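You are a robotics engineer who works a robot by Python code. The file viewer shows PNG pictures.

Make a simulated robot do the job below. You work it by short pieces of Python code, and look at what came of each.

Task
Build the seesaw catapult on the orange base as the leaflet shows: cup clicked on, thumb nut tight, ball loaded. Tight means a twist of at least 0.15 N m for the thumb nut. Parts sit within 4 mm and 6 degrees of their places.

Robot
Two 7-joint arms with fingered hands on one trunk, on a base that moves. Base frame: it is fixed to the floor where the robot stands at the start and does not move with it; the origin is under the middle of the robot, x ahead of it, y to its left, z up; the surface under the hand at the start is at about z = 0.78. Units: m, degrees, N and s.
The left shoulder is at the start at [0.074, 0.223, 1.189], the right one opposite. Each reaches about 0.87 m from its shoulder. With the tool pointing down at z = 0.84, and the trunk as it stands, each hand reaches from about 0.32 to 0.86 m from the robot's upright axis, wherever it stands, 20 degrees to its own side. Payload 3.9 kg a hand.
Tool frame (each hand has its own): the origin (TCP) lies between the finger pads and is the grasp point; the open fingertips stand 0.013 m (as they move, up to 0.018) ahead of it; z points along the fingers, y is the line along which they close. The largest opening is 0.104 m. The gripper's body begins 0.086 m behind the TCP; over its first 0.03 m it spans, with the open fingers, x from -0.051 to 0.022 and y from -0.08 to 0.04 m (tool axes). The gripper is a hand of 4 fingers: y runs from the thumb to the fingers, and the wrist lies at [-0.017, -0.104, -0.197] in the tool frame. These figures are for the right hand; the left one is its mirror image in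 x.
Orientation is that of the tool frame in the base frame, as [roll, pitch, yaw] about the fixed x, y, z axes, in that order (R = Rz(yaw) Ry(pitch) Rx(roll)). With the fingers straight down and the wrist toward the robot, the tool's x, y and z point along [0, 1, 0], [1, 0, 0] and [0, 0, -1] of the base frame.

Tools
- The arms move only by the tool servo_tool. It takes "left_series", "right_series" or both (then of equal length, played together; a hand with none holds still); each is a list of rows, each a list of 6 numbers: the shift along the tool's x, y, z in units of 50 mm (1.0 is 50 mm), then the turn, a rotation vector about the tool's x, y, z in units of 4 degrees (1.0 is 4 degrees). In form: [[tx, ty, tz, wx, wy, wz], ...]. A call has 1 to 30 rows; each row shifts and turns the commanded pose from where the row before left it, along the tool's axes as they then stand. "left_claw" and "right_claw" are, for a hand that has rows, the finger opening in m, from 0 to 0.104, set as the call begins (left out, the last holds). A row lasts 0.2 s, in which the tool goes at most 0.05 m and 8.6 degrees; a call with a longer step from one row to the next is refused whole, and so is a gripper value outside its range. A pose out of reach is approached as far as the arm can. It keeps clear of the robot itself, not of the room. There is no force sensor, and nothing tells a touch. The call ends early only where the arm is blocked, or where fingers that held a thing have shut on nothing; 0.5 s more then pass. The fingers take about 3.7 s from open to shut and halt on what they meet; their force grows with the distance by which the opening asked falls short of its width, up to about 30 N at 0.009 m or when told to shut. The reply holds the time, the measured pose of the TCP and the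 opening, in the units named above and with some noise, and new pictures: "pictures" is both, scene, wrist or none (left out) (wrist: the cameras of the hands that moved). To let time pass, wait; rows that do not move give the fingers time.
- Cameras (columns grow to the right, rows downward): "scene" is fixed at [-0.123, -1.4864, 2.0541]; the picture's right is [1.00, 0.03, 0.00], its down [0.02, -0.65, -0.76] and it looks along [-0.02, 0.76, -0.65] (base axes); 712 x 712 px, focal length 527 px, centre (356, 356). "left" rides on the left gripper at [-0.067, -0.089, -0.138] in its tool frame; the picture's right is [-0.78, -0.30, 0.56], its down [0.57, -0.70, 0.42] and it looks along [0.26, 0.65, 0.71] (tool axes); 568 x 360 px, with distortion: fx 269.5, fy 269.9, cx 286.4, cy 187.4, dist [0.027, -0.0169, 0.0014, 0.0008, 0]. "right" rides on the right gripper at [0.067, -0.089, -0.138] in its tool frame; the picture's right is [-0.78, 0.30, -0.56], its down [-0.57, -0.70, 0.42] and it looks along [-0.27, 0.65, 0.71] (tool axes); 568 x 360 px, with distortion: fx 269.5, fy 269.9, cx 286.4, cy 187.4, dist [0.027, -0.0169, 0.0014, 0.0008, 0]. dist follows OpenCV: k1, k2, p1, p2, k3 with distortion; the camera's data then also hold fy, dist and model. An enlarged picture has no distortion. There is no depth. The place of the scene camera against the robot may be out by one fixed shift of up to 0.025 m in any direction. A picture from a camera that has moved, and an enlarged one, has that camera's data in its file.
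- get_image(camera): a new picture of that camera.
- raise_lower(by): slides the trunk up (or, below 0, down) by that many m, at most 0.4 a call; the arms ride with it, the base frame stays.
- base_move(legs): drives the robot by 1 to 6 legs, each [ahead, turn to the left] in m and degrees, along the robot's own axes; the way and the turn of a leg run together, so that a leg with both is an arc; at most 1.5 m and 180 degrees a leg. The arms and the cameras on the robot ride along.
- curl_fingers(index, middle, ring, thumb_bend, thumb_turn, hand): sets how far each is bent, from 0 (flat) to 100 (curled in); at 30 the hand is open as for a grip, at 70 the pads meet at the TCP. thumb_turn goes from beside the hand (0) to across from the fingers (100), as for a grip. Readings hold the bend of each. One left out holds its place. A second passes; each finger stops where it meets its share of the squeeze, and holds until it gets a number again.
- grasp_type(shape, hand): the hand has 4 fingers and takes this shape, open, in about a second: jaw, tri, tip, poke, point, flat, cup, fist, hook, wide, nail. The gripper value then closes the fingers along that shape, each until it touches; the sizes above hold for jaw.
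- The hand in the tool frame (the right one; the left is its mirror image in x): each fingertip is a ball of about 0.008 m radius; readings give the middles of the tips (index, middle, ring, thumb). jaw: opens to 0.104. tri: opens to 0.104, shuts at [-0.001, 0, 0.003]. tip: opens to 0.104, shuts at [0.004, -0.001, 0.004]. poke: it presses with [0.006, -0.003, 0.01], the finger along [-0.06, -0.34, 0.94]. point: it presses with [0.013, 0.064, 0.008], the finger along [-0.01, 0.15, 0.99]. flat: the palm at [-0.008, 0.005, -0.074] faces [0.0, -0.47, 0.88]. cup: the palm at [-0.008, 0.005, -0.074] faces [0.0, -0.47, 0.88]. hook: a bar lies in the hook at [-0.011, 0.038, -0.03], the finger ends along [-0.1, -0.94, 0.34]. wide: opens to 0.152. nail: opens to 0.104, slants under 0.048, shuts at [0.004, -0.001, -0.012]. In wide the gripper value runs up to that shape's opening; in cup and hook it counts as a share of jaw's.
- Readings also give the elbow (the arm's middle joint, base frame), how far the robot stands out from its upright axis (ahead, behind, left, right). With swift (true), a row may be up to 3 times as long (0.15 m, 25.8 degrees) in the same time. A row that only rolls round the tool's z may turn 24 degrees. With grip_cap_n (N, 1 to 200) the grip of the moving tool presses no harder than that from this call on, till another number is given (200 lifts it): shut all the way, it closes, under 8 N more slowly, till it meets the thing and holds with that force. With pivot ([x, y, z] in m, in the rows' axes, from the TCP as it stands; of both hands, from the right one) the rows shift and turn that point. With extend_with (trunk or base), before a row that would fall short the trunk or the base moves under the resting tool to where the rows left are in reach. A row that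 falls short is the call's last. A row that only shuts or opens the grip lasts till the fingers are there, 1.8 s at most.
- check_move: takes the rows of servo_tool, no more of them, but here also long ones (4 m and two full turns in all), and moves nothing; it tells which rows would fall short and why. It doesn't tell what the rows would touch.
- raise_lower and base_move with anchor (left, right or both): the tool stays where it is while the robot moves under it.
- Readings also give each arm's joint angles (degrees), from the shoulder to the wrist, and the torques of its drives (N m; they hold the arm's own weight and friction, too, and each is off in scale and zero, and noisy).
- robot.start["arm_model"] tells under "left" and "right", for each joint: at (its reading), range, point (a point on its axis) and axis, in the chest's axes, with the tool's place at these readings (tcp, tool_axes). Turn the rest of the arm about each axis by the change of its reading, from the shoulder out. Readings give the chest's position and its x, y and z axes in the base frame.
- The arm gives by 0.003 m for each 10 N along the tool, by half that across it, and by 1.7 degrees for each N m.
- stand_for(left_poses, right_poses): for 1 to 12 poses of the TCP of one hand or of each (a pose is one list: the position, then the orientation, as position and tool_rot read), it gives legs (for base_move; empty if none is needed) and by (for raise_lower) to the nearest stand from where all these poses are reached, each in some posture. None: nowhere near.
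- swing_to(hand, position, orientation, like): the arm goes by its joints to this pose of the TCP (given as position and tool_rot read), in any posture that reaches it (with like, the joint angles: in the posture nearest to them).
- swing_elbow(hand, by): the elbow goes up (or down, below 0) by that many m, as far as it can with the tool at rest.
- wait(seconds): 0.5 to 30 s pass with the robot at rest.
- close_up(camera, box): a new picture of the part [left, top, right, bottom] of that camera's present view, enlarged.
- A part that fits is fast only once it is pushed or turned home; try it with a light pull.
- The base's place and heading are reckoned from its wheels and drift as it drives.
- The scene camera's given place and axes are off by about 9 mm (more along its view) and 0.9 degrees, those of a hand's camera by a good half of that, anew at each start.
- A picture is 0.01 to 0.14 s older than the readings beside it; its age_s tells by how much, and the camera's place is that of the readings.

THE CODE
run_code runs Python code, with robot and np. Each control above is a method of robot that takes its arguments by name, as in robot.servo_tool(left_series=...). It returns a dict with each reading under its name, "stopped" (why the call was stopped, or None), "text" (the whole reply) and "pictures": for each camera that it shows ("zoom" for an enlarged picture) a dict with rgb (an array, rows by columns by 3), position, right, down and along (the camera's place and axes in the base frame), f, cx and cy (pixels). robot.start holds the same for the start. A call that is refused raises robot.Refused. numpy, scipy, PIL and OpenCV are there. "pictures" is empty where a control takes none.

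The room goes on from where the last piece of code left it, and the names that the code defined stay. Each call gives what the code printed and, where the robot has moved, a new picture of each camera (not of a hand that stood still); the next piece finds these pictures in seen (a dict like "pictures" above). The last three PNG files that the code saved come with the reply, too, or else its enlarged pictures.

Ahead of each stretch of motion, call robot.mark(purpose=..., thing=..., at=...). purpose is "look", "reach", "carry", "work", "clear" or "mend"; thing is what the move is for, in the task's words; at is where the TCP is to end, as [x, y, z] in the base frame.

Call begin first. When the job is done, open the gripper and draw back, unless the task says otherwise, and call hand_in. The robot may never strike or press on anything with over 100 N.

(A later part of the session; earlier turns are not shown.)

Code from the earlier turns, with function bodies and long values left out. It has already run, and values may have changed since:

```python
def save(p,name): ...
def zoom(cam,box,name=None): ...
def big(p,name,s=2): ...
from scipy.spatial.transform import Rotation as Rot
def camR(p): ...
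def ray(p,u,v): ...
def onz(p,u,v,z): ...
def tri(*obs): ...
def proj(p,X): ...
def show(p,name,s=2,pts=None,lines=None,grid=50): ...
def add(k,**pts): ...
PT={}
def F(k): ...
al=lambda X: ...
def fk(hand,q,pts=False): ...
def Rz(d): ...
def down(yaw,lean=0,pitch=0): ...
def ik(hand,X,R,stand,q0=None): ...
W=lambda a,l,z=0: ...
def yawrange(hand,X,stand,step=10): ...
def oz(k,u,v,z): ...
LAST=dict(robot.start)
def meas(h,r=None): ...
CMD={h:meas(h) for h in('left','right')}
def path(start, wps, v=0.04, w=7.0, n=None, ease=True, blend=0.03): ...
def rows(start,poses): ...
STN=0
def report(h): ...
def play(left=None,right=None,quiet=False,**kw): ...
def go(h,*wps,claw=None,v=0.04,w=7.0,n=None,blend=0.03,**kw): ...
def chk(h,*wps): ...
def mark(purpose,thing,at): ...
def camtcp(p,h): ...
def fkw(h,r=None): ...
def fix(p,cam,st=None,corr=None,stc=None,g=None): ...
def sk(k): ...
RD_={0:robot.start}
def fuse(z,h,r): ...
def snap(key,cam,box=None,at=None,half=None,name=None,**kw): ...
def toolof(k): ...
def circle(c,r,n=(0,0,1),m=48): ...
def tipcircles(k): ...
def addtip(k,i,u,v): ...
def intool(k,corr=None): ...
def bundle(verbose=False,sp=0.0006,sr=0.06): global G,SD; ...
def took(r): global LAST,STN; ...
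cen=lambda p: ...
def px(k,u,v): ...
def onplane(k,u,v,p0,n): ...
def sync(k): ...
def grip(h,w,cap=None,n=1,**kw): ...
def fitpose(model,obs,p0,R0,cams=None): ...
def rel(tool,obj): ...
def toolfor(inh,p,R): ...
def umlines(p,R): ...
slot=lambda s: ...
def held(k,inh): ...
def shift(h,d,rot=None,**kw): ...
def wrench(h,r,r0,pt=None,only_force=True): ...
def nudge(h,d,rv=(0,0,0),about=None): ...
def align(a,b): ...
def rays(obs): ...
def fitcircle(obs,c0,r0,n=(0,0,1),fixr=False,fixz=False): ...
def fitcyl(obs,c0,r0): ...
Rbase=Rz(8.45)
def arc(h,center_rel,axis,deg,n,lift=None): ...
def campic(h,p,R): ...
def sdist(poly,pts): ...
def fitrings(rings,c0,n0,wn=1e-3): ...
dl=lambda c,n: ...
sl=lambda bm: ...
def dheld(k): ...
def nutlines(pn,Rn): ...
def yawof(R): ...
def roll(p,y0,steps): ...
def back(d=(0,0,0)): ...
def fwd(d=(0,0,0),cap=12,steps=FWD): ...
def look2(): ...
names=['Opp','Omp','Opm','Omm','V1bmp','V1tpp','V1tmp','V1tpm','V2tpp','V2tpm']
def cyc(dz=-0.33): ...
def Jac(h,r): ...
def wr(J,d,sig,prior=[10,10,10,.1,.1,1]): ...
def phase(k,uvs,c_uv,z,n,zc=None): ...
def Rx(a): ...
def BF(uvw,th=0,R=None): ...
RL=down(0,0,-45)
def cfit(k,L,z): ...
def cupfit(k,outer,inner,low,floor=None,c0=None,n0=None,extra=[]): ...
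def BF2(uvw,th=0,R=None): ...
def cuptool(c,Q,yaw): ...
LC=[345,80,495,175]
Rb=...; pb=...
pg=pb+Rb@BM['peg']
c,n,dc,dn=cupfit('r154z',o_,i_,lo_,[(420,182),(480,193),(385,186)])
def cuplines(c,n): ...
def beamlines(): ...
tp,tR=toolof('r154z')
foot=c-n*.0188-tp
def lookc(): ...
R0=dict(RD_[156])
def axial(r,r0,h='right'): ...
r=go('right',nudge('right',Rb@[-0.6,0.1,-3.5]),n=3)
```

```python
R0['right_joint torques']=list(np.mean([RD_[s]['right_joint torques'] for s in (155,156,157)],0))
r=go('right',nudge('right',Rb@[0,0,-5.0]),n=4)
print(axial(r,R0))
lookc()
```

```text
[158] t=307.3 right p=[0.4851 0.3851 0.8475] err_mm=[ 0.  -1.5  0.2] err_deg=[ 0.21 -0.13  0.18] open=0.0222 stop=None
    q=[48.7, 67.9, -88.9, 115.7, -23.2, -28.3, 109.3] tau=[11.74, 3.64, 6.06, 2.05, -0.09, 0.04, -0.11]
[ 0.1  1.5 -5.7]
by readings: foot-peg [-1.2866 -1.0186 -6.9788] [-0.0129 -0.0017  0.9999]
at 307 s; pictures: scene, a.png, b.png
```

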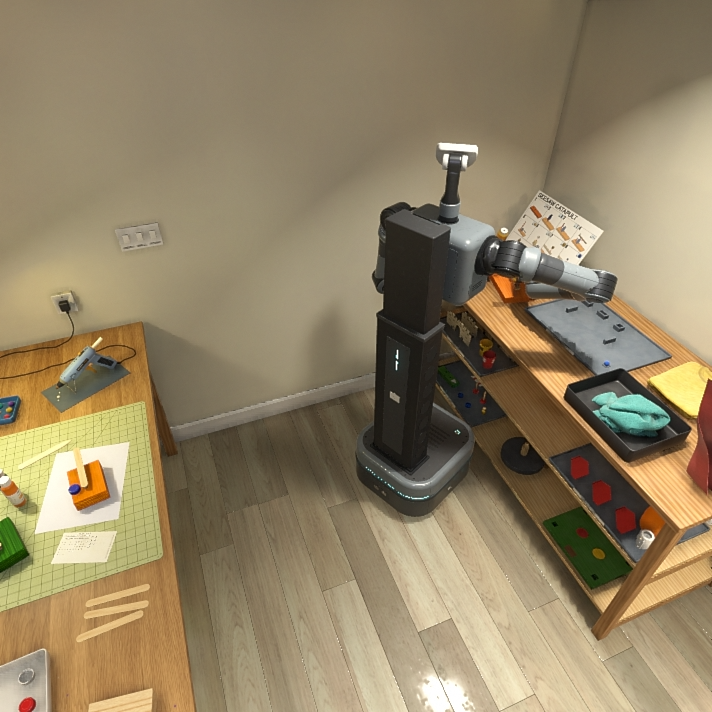

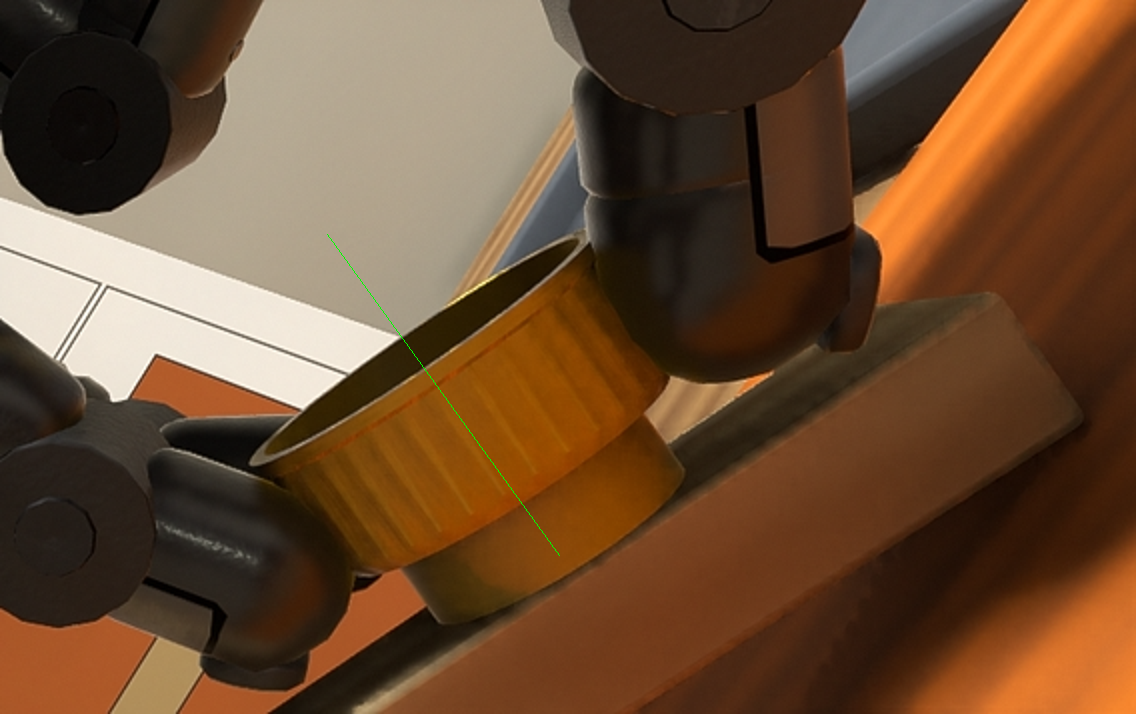

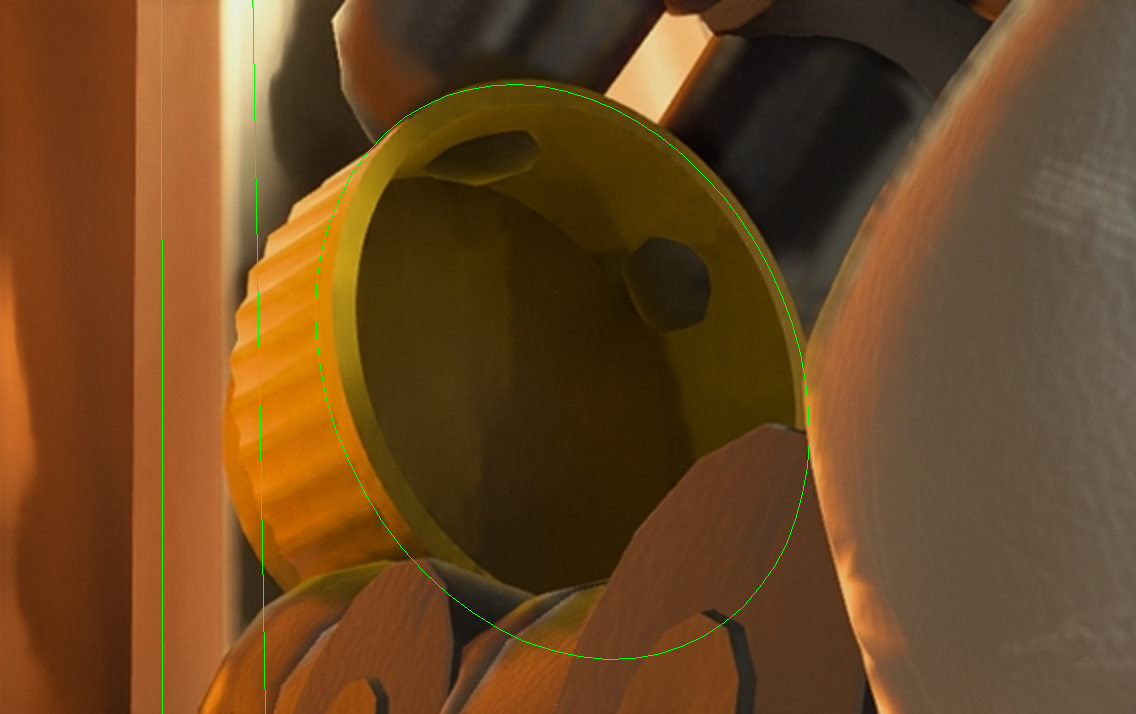

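```python
r=go('right',nudge('right',Rb@[0,0,-3.5]),n=3,claw=0.0,grip_cap_n=18)
print(axial(r,R0))
lookc(); snap('l%db'%STN,'left',box=[120,215,350,360],name='c.png',pts=[PT[n] for n in names])
```

```text
[159] t=308.2 right p=[0.4836 0.3864 0.8474] err_mm=[-1.3 -1.5  3.4] err_deg=[ 0.29 -0.24  0.16] open=0.0213 stop=None
    q=[48.6, 67.6, -88.8, 115.4, -23.2, -28.3, 109.3] tau=[10.82, 4.24, 4.89, 1.8, 0.03, 0.13, -0.14]
[-0.3 -0.9 -5.7]
by readings: foot-peg [-1.5339  0.633  -7.4462] [-0.0149 -0.0035  0.9999]
at 308 s; pictures: scene, a.png, b.png, c.png
```

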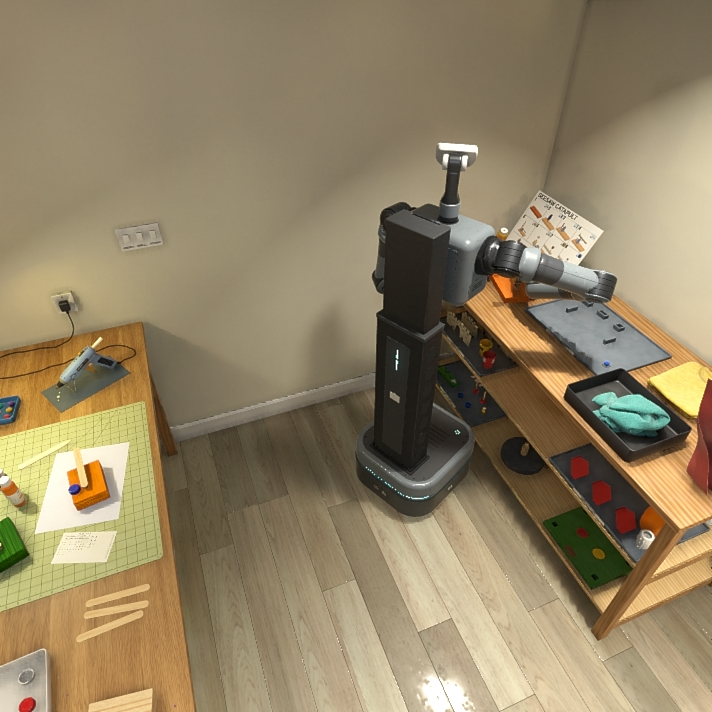

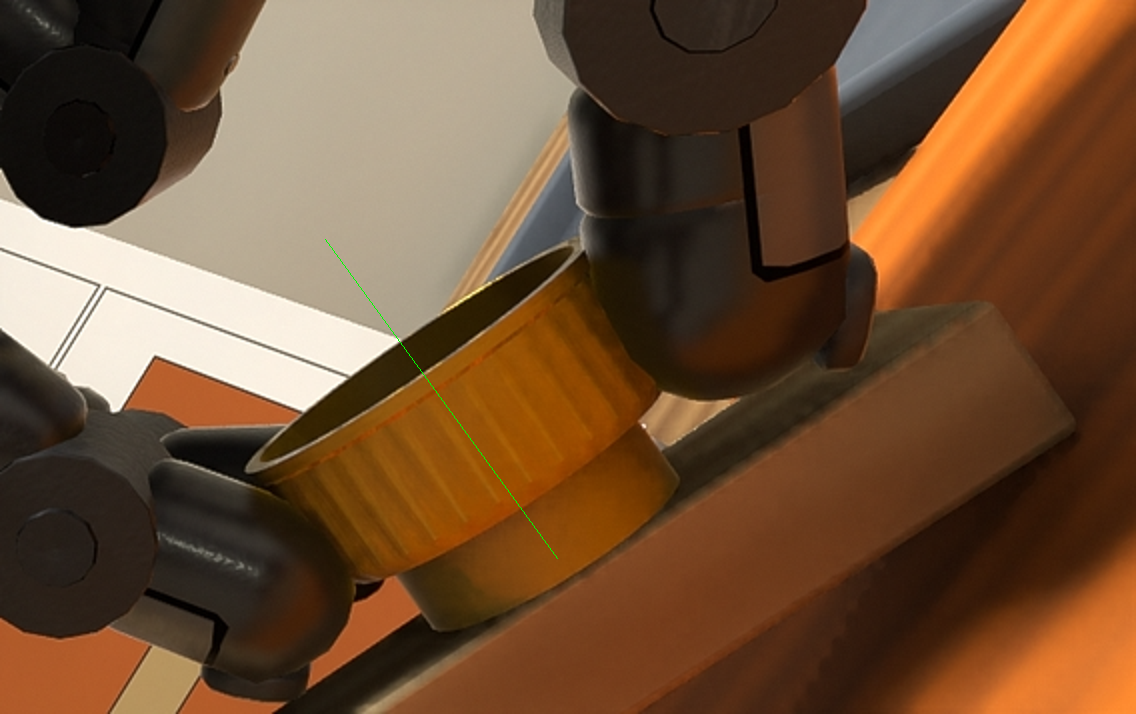

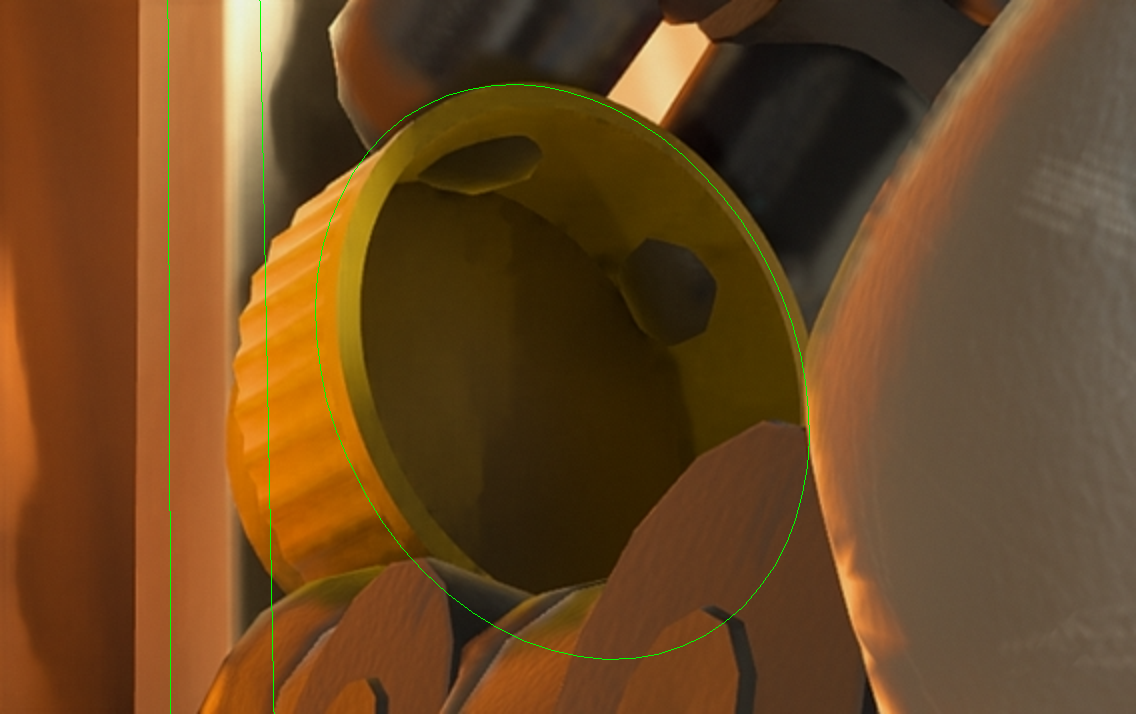

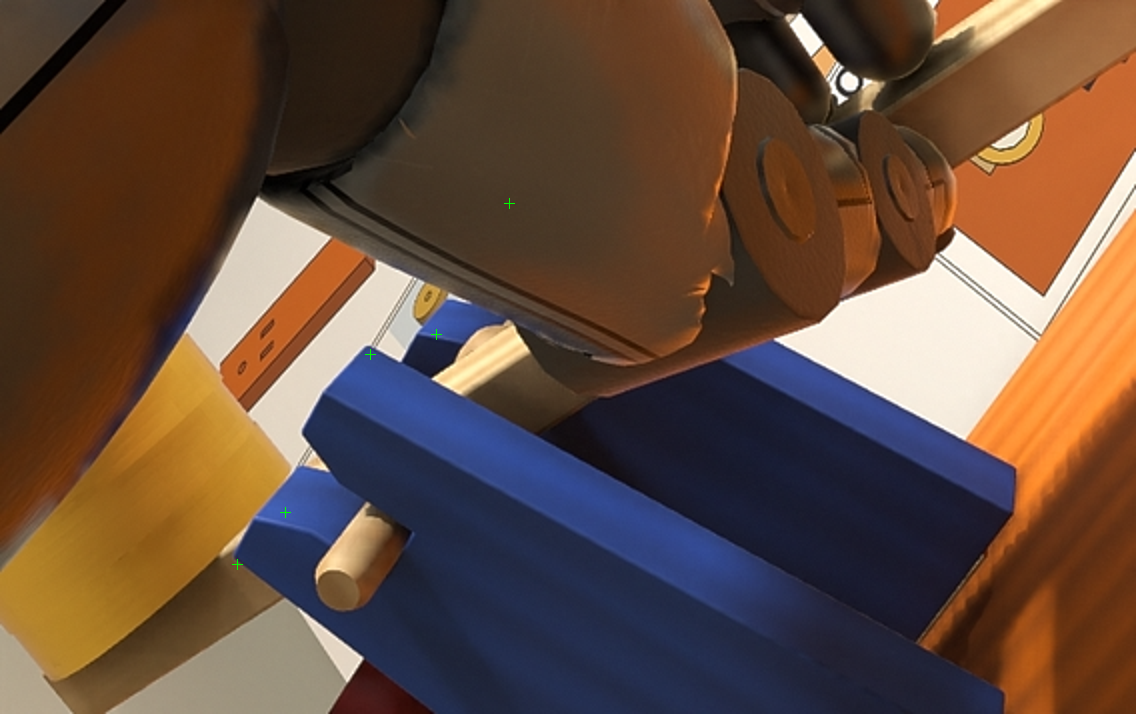

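```python
r=go('right',nudge('right',Rb@[0,0,10.5]),n=5)
print(axial(r,R0),axial(r,RD_[157],'left'))
lookc()
```

```text
[160] t=309.7 right p=[0.4843 0.3846 0.8523] err_mm=[-1.1  0.5 -1.5] err_deg=[ 0.24 -0.03  0.08] open=0.0205 stop=None
    q=[49.1, 68.8, -88.9, 116.9, -22.2, -28.4, 108.8] tau=[12.9, 5.82, 7.33, 2.88, -0.38, -0.02, -0.02]
[-0.4 -2.4  3.8] [ 1.2  1.6 -2.7]
by readings: foot-peg [-1.6399  0.0984 -2.0722] [-0.0112 -0.0018  0.9999]
at 310 s; pictures: scene, right, a.png, b.png
```

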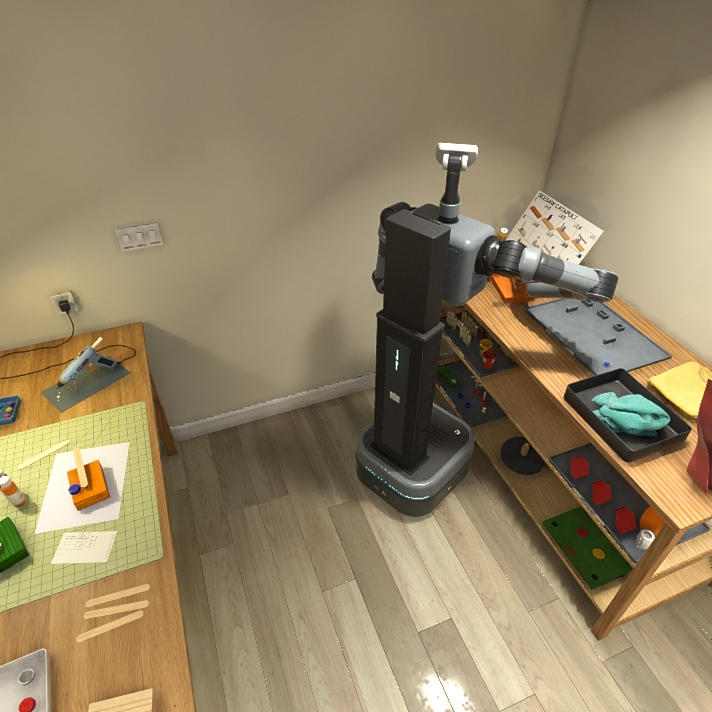

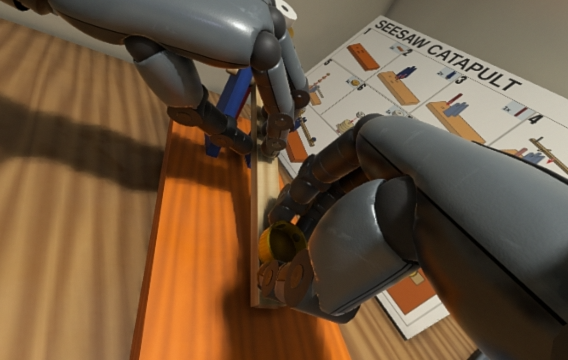

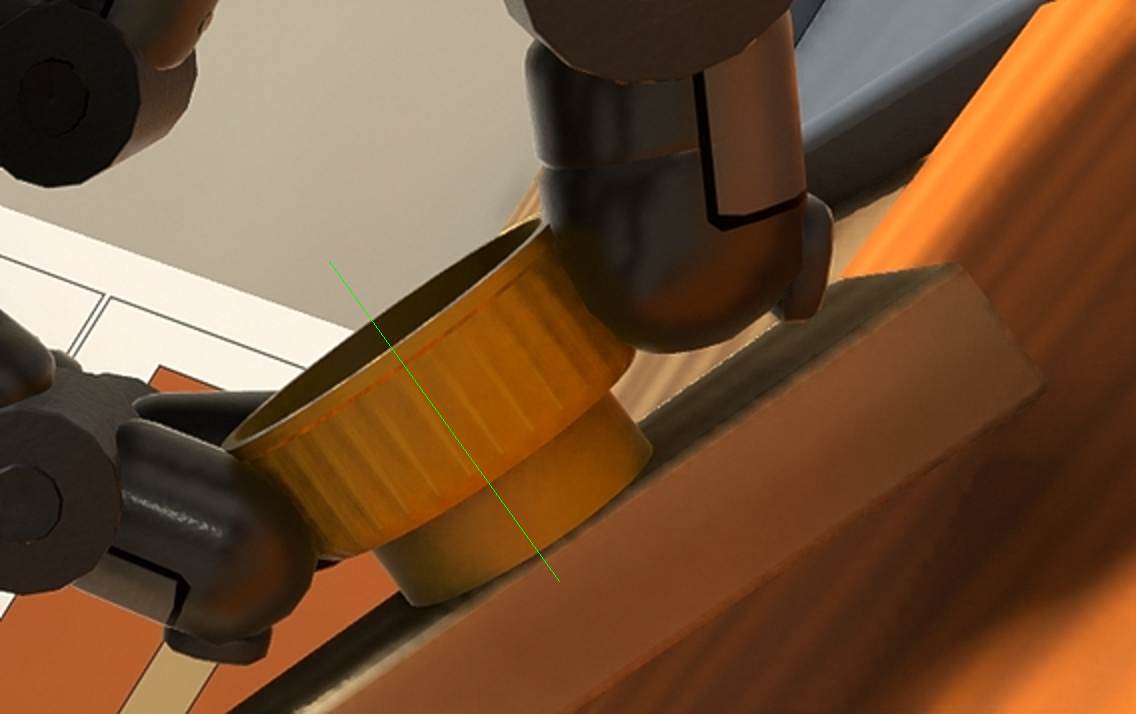

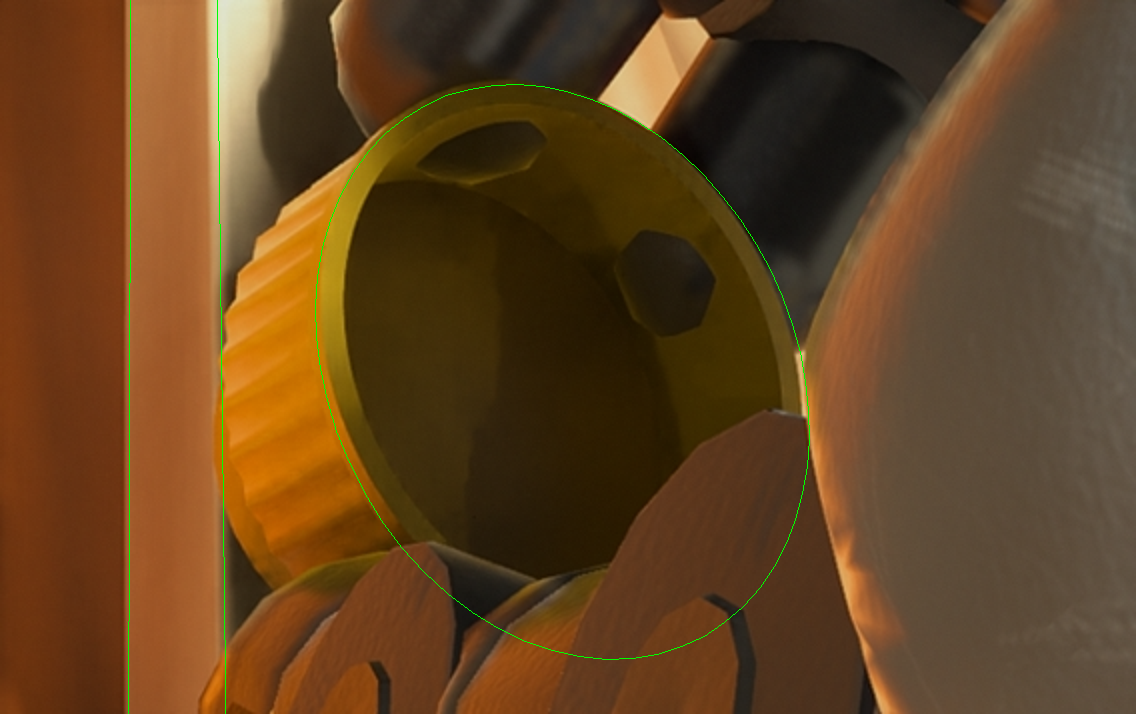

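```python
mark('clear','cup',CMD['right'][0]+Rb[:,2]*0.05)
r=grip('right',0.040)
snap('l161z','left',box=LC,name='a.png'); snap('r161z','right',box=[240,214,336,274],name='b.png')
ball=PT['ball']; Rball=down(35); hb=ball+[0,0,0.045]
p0,R0_=CMD['right']
Rm=Rot.from_matrix([R0_,Rball]).mean([.45,.55]).as_matrix()
PR=path(CMD['right'],[(p0+Rb[:,2]*0.06+[0.004,0,0],R0_),(W(.63,-.12,.915),Rm),(ball+[-.004,.01,.085],Rball),(hb,Rball)],v=0.035,w=6); print(len(PR))
print(robot.check_move(right_series=rows(CMD['right'],PR))['text'])
q=LAST['right_joint angles']
for p_,R_ in PR[::3]+[PR[-1],(ball,Rball)]:
    q,e=ik('right',p_,R_,(0.088,0.040,48.2,1.188),q); print(q.round(0),round(e,2))
Qc=Rbase@Rx(21.3); print(Qc.T@(CMD['left'][0]-pb)*1000, Qc.T@(toolof('l161z')[0]-pb)*1000)
```

```text
[161] t=311.0 right p=[0.4844 0.3826 0.8533] err_mm=[-1.  -1.5 -0.5] err_deg=[ 0.21 -0.13  0.08] open=0.0412 stop=None
    q=[49.0, 69.0, -88.9, 117.0, -22.3, -28.4, 108.8] tau=[12.22, 5.27, 7.3, 2.79, -0.34, -0.02, -0.01]
    tips [[0.0086, 0.0276, 0.0036], [-0.0114, 0.0291, 0.0044], [-0.03, -0.0074, -0.0564], [0.0002, -0.0287, 0.003]]
18
every row is in reach
right fingertips at the last pose, as now bent (base frame): [[0.738, -0.046, 0.833], [0.75, -0.062, 0.833], [0.732, -0.098, 0.893], [0.697, -0.086, 0.834]]
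[ 39.  70. -77. 121. -12. -29.  94.] 0.0
[ 26.  85. -62. 134.  -0. -30.  87.] 0.0
[ -3. 105. -36. 136.  -5. -22. 102.] 0.0
[ 30. 123. -76. 132. -34. -10. 140.] 0.0
[  57.  129. -110.  127.  -29.   -4.  128.] 0.01
[  64.  132. -122.  120.  -15.   -2.  112.] 0.0
[  84.  131. -142.  113.  -19.   -2.  111.] 0.0
[  86.  120. -146.  103.  -72.   -4.  171.] 8.88
[-12.2064 -85.2264   4.8637] [-12.0423 -86.1684   8.4321]
at 311 s; pictures: scene, right, a.png, b.png
```

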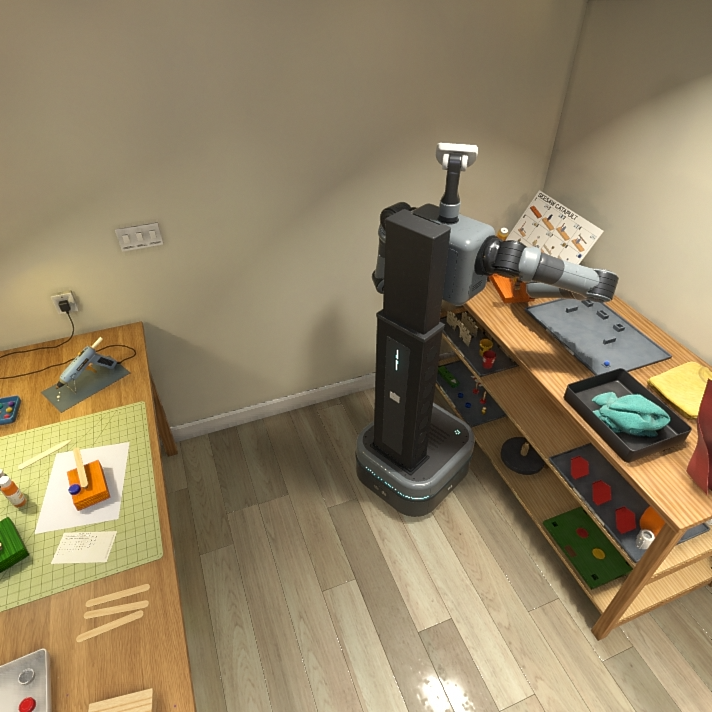

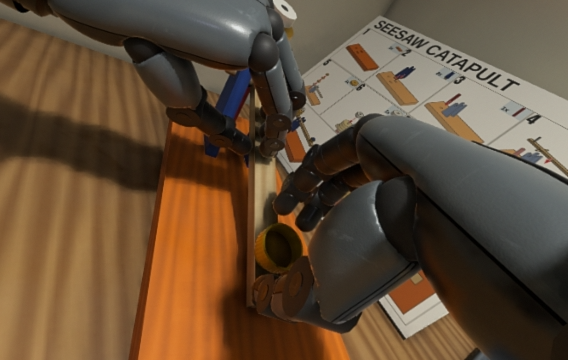

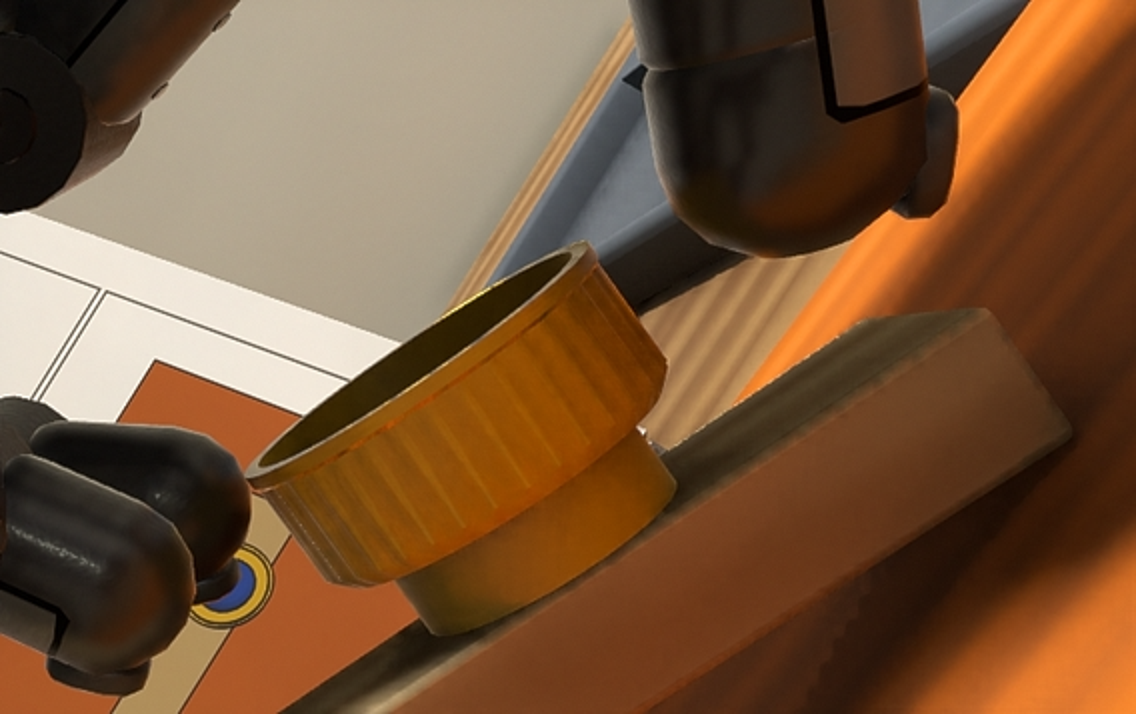

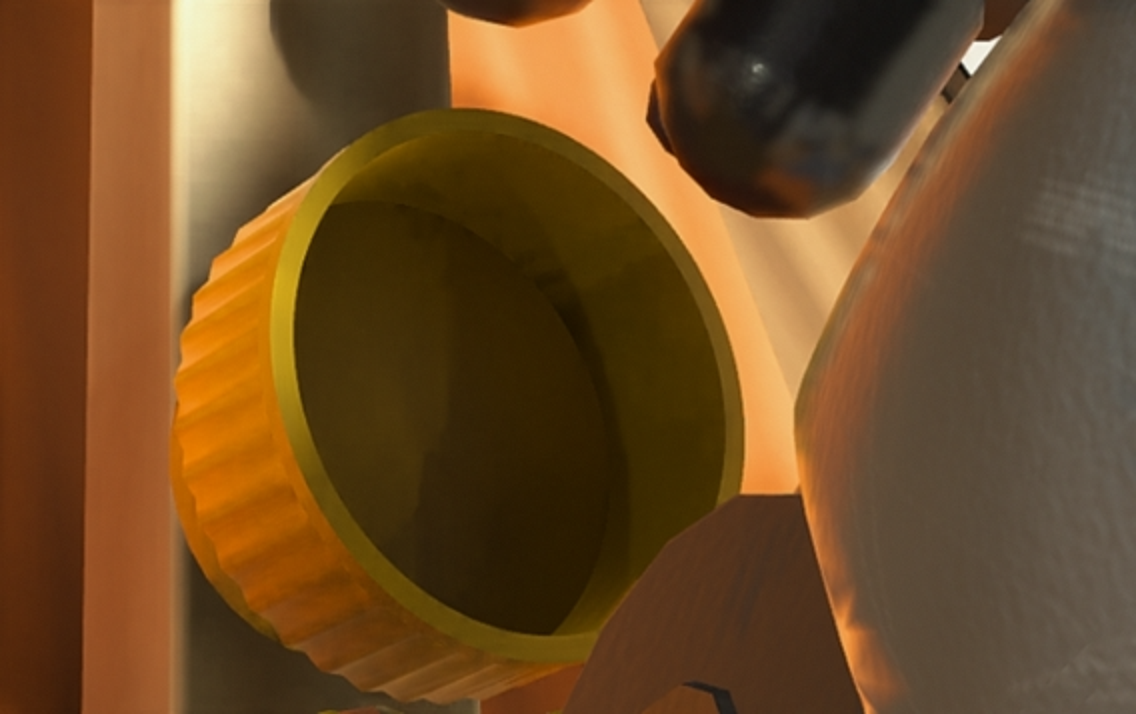

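```python
def track(h,q,poses,p0R0):
    q=np.array(q,float); x0,y0,hd,z0=(0.088,0.040,48.2,1.188); out=[]
    for p_,R_ in poses:
        Xc=Rz(-hd)@(p_-[x0,y0,z0]); Rc_=Rz(-hd)@R_
        for it in range(60):
            x,Rt_,P,AX=fk(h,q,True); J=np.array([np.r_[np.cross(a,x-p),a*0.3] for a,p in zip(AX,P)]).T
            e=np.r_[Xc-x,0.3*Rot.from_matrix(Rc_@Rt_.T).as_rotvec()]
            if np.linalg.norm(e)<1e-4: break
            e*=min(1,0.004/np.linalg.norm(e)); q=q+np.degrees(J.T@np.linalg.solve(J@J.T+1e-6*np.eye(6),e))
        out.append(q.copy())
    return np.array(out)
cupL=pb+Rbase@[0.001,-.1778,.024]
for yw in (-10,10,35,60):
    Rball=down(yw); Rm=Rot.from_matrix([R0_,Rball]).mean([.45,.55]).as_matrix()
    wps=[(p0+Rb[:,2]*0.06+[0.004,0,0],R0_),(W(.66,-.12,.905),Rm),(ball+[-.004,.01,.085],Rball),(ball+[0,0,.005],Rball)]
    print(yw); chk('right',*wps)
    T=track('right',LAST['right_joint angles'],path(CMD['right'],wps,v=0.035,w=6),None); print(T[[6,10,14,-1]].round(0),np.abs(np.diff(T,axis=0)).max(0).round(0))
```

```text
-10
every row is in reach
right fingertips at the last pose, as now bent (base frame): [[0.75, -0.065, 0.793], [0.747, -0.085, 0.793], [0.709, -0.098, 0.853], [0.692, -0.064, 0.794]]
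[[  50.   99.  -91.  137.   -9.  -37.  115.]
 [  49.  113.  -93.  140.    3.  -41.  119.]
 [  46.  124.  -97.  140.   12.  -43.  124.]
 [  41.  114. -106.  124.    9.  -42.  139.]] [3. 6. 3. 5. 5. 2. 6.]
10
every row is in reach
right fingertips at the last pose, as now bent (base frame): [[0.747, -0.055, 0.793], [0.75, -0.075, 0.793], [0.719, -0.1, 0.853], [0.692, -0.074, 0.794]]
[[  50.  103.  -91.  136.  -10.  -29.  114.]
 [  48.  118.  -94.  136.   -2.  -27.  116.]
 [  44.  128. -100.  134.    1.  -25.  121.]
 [  45.  117. -113.  117.  -15.  -25.  141.]] [3. 6. 5. 6. 8. 1. 9.]
35
every row is in reach
right fingertips at the last pose, as now bent (base frame): [[0.738, -0.046, 0.793], [0.75, -0.062, 0.793], [0.732, -0.098, 0.853], [0.697, -0.086, 0.794]]
[[  50.  104.  -90.  132.  -15.  -20.  112.]
 [  48.  119.  -95.  128.  -19.  -10.  121.]
 [  60.  129. -114.  122.  -29.   -2.  128.]
 [ 106.  131. -164.  104.  -33.   -1.  122.]] [20.  6. 20.  6.  5.  3.  4.]
60
every row is in reach
right fingertips at the last pose, as now bent (base frame): [[0.727, -0.041, 0.793], [0.744, -0.05, 0.793], [0.743, -0.09, 0.853], [0.706, -0.095, 0.794]]
[[ 46. 104. -86. 128. -22.  -9. 114.]
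 [-57.  98.  22. 112. -52.  14. 139.]
 [-66.  82.  33. 105. -56.  28. 130.]
 [-52.  75.  14.  91. -54.  29. 115.]] [71.  6. 73.  7. 13.  6. 15.]
at 311 s; pictures: scene
```

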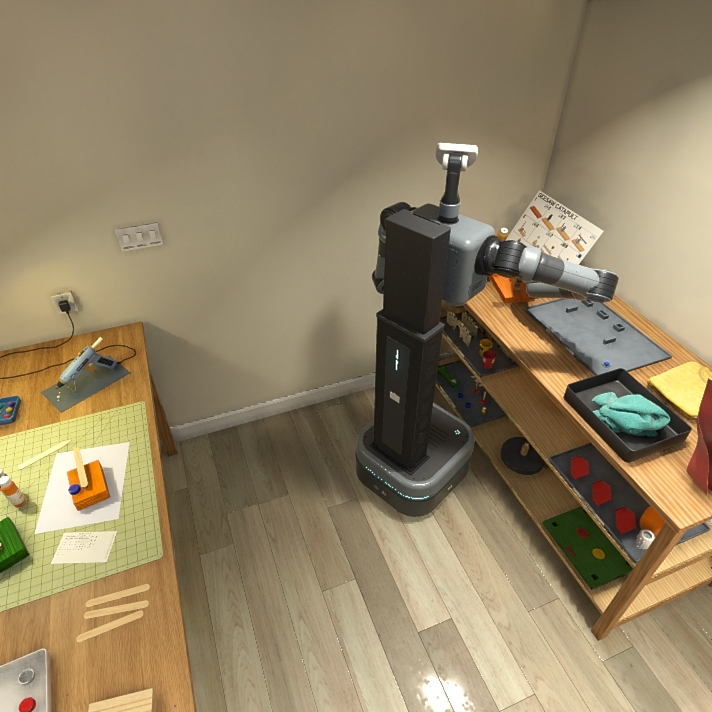

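```python
Rball=down(8); Rm=Rot.from_matrix([R0_,Rball]).mean([.45,.55]).as_matrix()
PR=path(CMD['right'],[(p0+Rb[:,2]*0.06+[0.004,0,0],R0_),(W(.66,-.12,.905),Rm),(ball+[-.004,.01,.085],Rball),(hb,Rball)],v=0.035,w=6); print(len(PR))
l0=Qc.T@(CMD['left'][0]-pb)
sp=np.array([.3,.7,1,1,1,1,1,.8,.6,.4,.25]); ss=np.cumsum(sp)/sp.sum()
def LP(d,th): Q_=Rbase@Rx(th); return pb+Q_@(l0+np.array(d)),Q_@RL
PL=[CMD['left']]*6+[LP([-0.001*s,0,0],21.3*(1-s)) for s in ss]+[LP([-0.001,0,0.0012],0),LP([-0.0013,0,0.003],0),LP([-0.004,0,0.008],0),LP([-0.014,0,0.018],0),LP([-0.026,0,0.026],0),LP([-0.030,0,0.028],0)]
print(len(PL),[Rbase.T@(PR[i][0]-pb) for i in (5,7,9)])
print(robot.check_move(right_series=rows(CMD['right'],PR+[PR[-1]]*(len(PL)-len(PR))),left_series=rows(CMD['left'],PL))['text'])
mark('reach','ball',ball+[0,0,0.005])
r=play(left=PL,right=PR)
snap('r162','right',box=[120,160,436,360],name='a.png',pts=[ball]); snap('r162z','right',at=ball,half=48,name='b.png',pts=[ball])
snap('l162','left',name='c.png',pts=[PT[n] for n in names])
```

```text
19
23 [array([ 0.0649, -0.3028,  0.013 ]), array([ 0.0968, -0.3606,  0.0119]), array([ 0.1279, -0.4186,  0.0104])]
every row is in reach
left fingertips at the last pose, as now bent (base frame): [[0.44, 0.459, 0.933], [0.437, 0.478, 0.932], [0.433, 0.496, 0.935], [0.423, 0.464, 0.917]]
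right fingertips at the last pose, as now bent (base frame): [[0.747, -0.056, 0.833], [0.75, -0.076, 0.833], [0.718, -0.1, 0.893], [0.692, -0.073, 0.834]]
[162] t=315.9 left p=[0.4289 0.4654 0.9284] err_mm=[ 1.  -0.5  1.1] err_deg=[-0.03  0.2   0.05] open=0.0073 stop=None
    q=[-4.5, 16.2, -25.0, 124.0, 30.3, -31.7, -15.3] tau=[7.75, -0.74, 1.68, 8.56, -0.47, 1.18, 0.03]
[162] t=315.9 right p=[ 0.7213 -0.0687  0.8349] err_mm=[ 1.5  1.5 -3. ] err_deg=[ 0.  -0.   0.4] open=0.0412 stop=None
    q=[44.1, 123.5, -108.0, 123.6, -4.0, -25.5, 131.1] tau=[3.8, 9.79, 4.63, -1.49, -0.07, -0.32, 0.02]
at 316 s; pictures: scene, right, left, a.png, b.png, c.png
```

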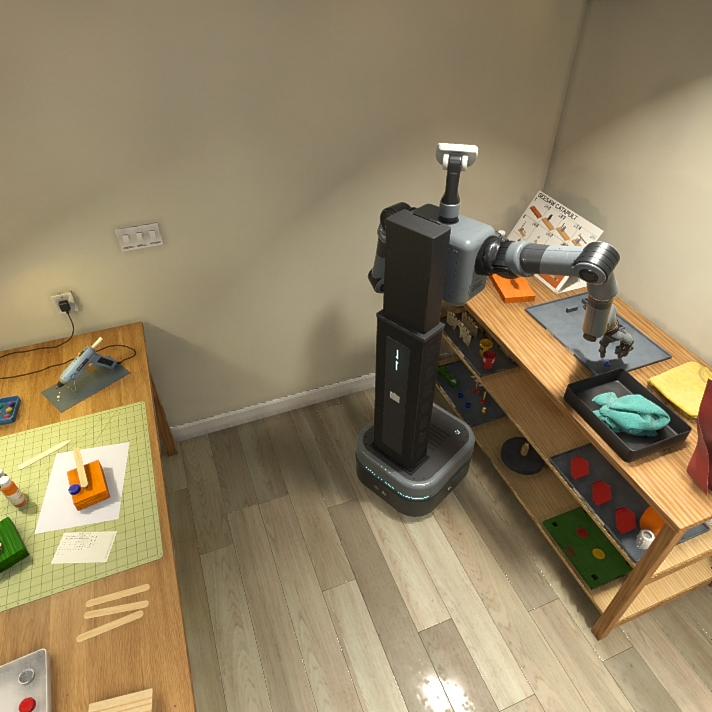

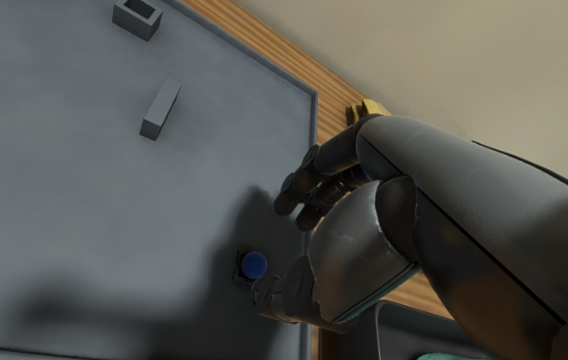

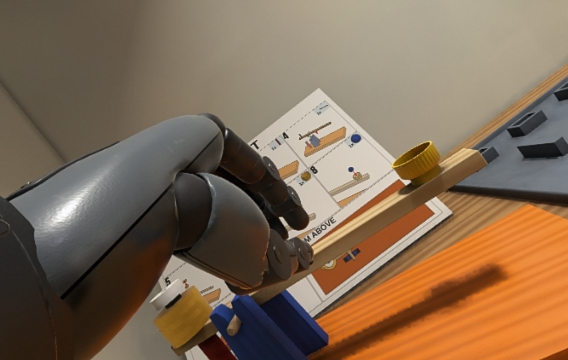

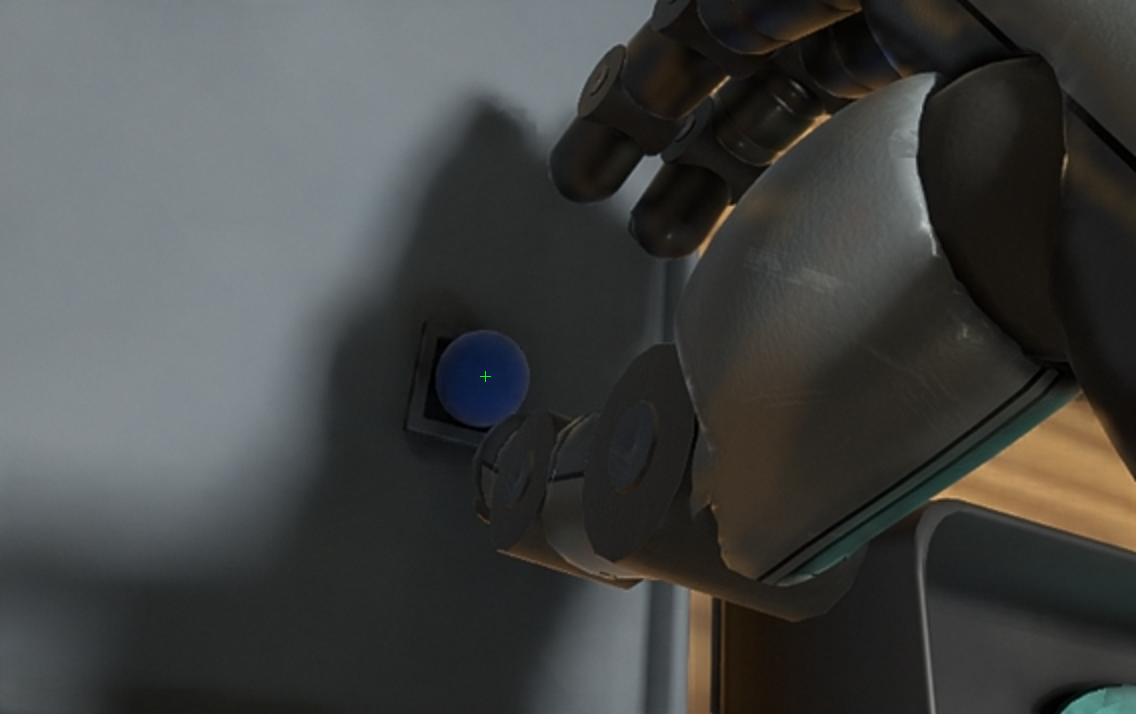

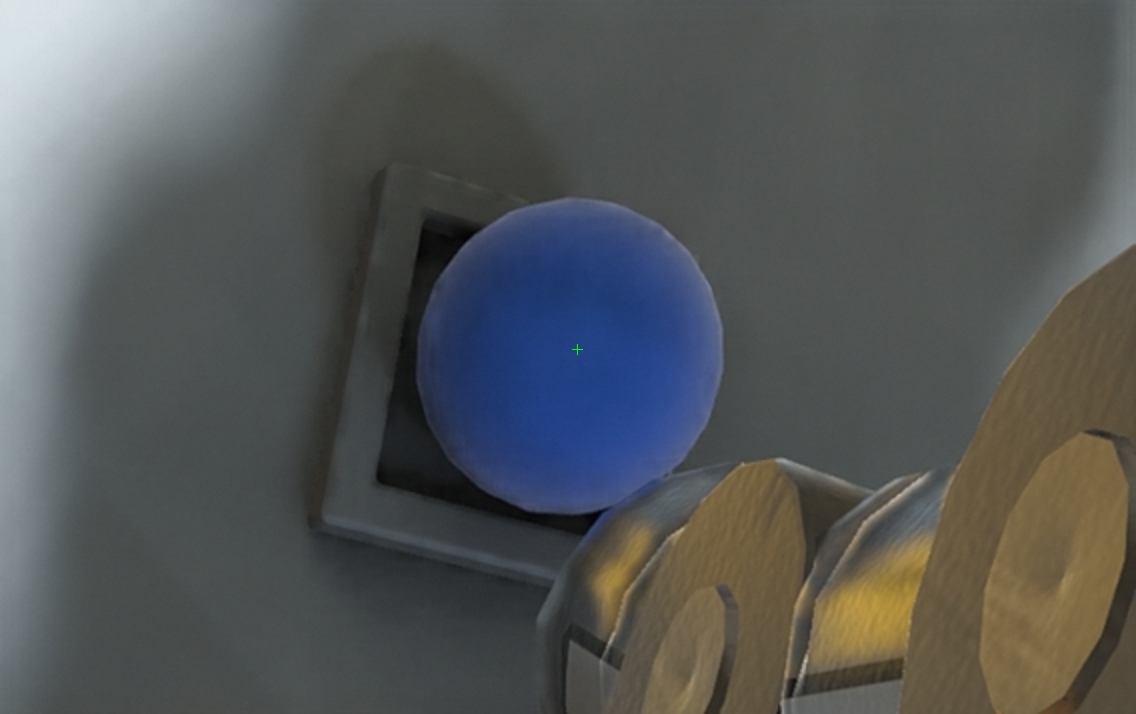

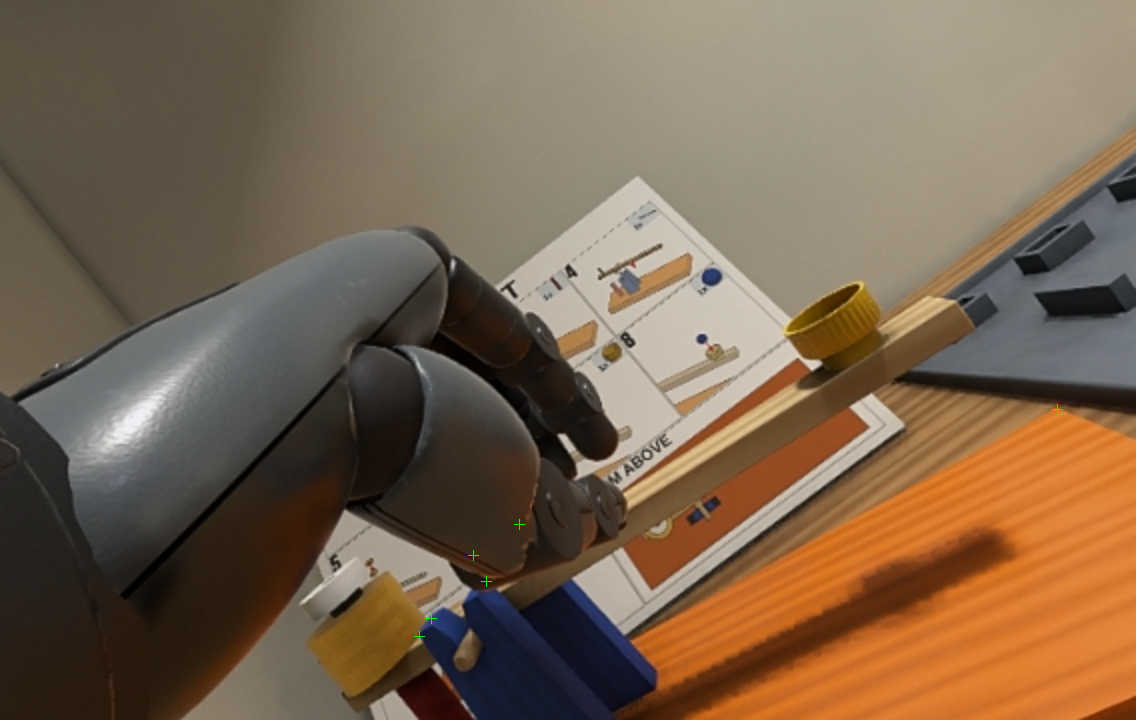

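```python
snap('r162b','right',box=[80,0,320,152],name='a.png',pts=[PT[n] for n in PT if n[:2] in('H3','B2')])
print([(n,((proj(F('r162b'),PT[n])[0]+.5)*2-.5).round()) for n in PT if n[:2] in('H3','B2')])
snap('l162a','left',box=[380,120,548,226],name='b.png',pts=[PT[n] for n in names])
snap('l162b','left',box=[145,240,335,360],name='c.png',pts=[PT[n] for n in names])
q=F('r162z'); 
def ang(k,a,b):
    d1=ray(*px(k,*a))[1]; d2=ray(*px(k,*b))[1]; return np.arccos(d1@d2)
D=np.linalg.norm(ball-q['position']); print('r',D*np.sin(ang('r162z',(417,362),(723,348))/2),D*np.sin(ang('r162z',(575,197),(565,515))/2))
print(oz('r162z',570,356,0.7925),ball)
for uv in ((388,165),(320,523),(425,209),(377,483)): print(al(oz('r162z',*uv,0.7854))-al(ball))
print(al(oz('r162z',309,525,0.7834))-al(ball))
```

```text
[('B2bmp', array([283., 627.])), ('B2tmm', array([384., 589.])), ('B2tmp', array([301., 553.])), ('H3bmm', array([324., 193.])), ('H3bmp', array([159.,  98.])), ('H3tmm', array([343., 120.])), ('H3tmp', array([165.,  13.])), ('H3tpp', array([235., -54.]))]
r 0.009393217049366223 0.009448684352557836
[ 0.7193 -0.0701  0.7925] [ 0.7198 -0.0702  0.7929]
[ 0.0109  0.0116 -0.0075]
[-0.0117  0.0117 -0.0075]
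[ 0.0088  0.0086 -0.0075]
[-0.0086  0.0085 -0.0075]
[-0.0114  0.0116 -0.0095]
at 316 s; pictures: a.png, b.png, c.png
```

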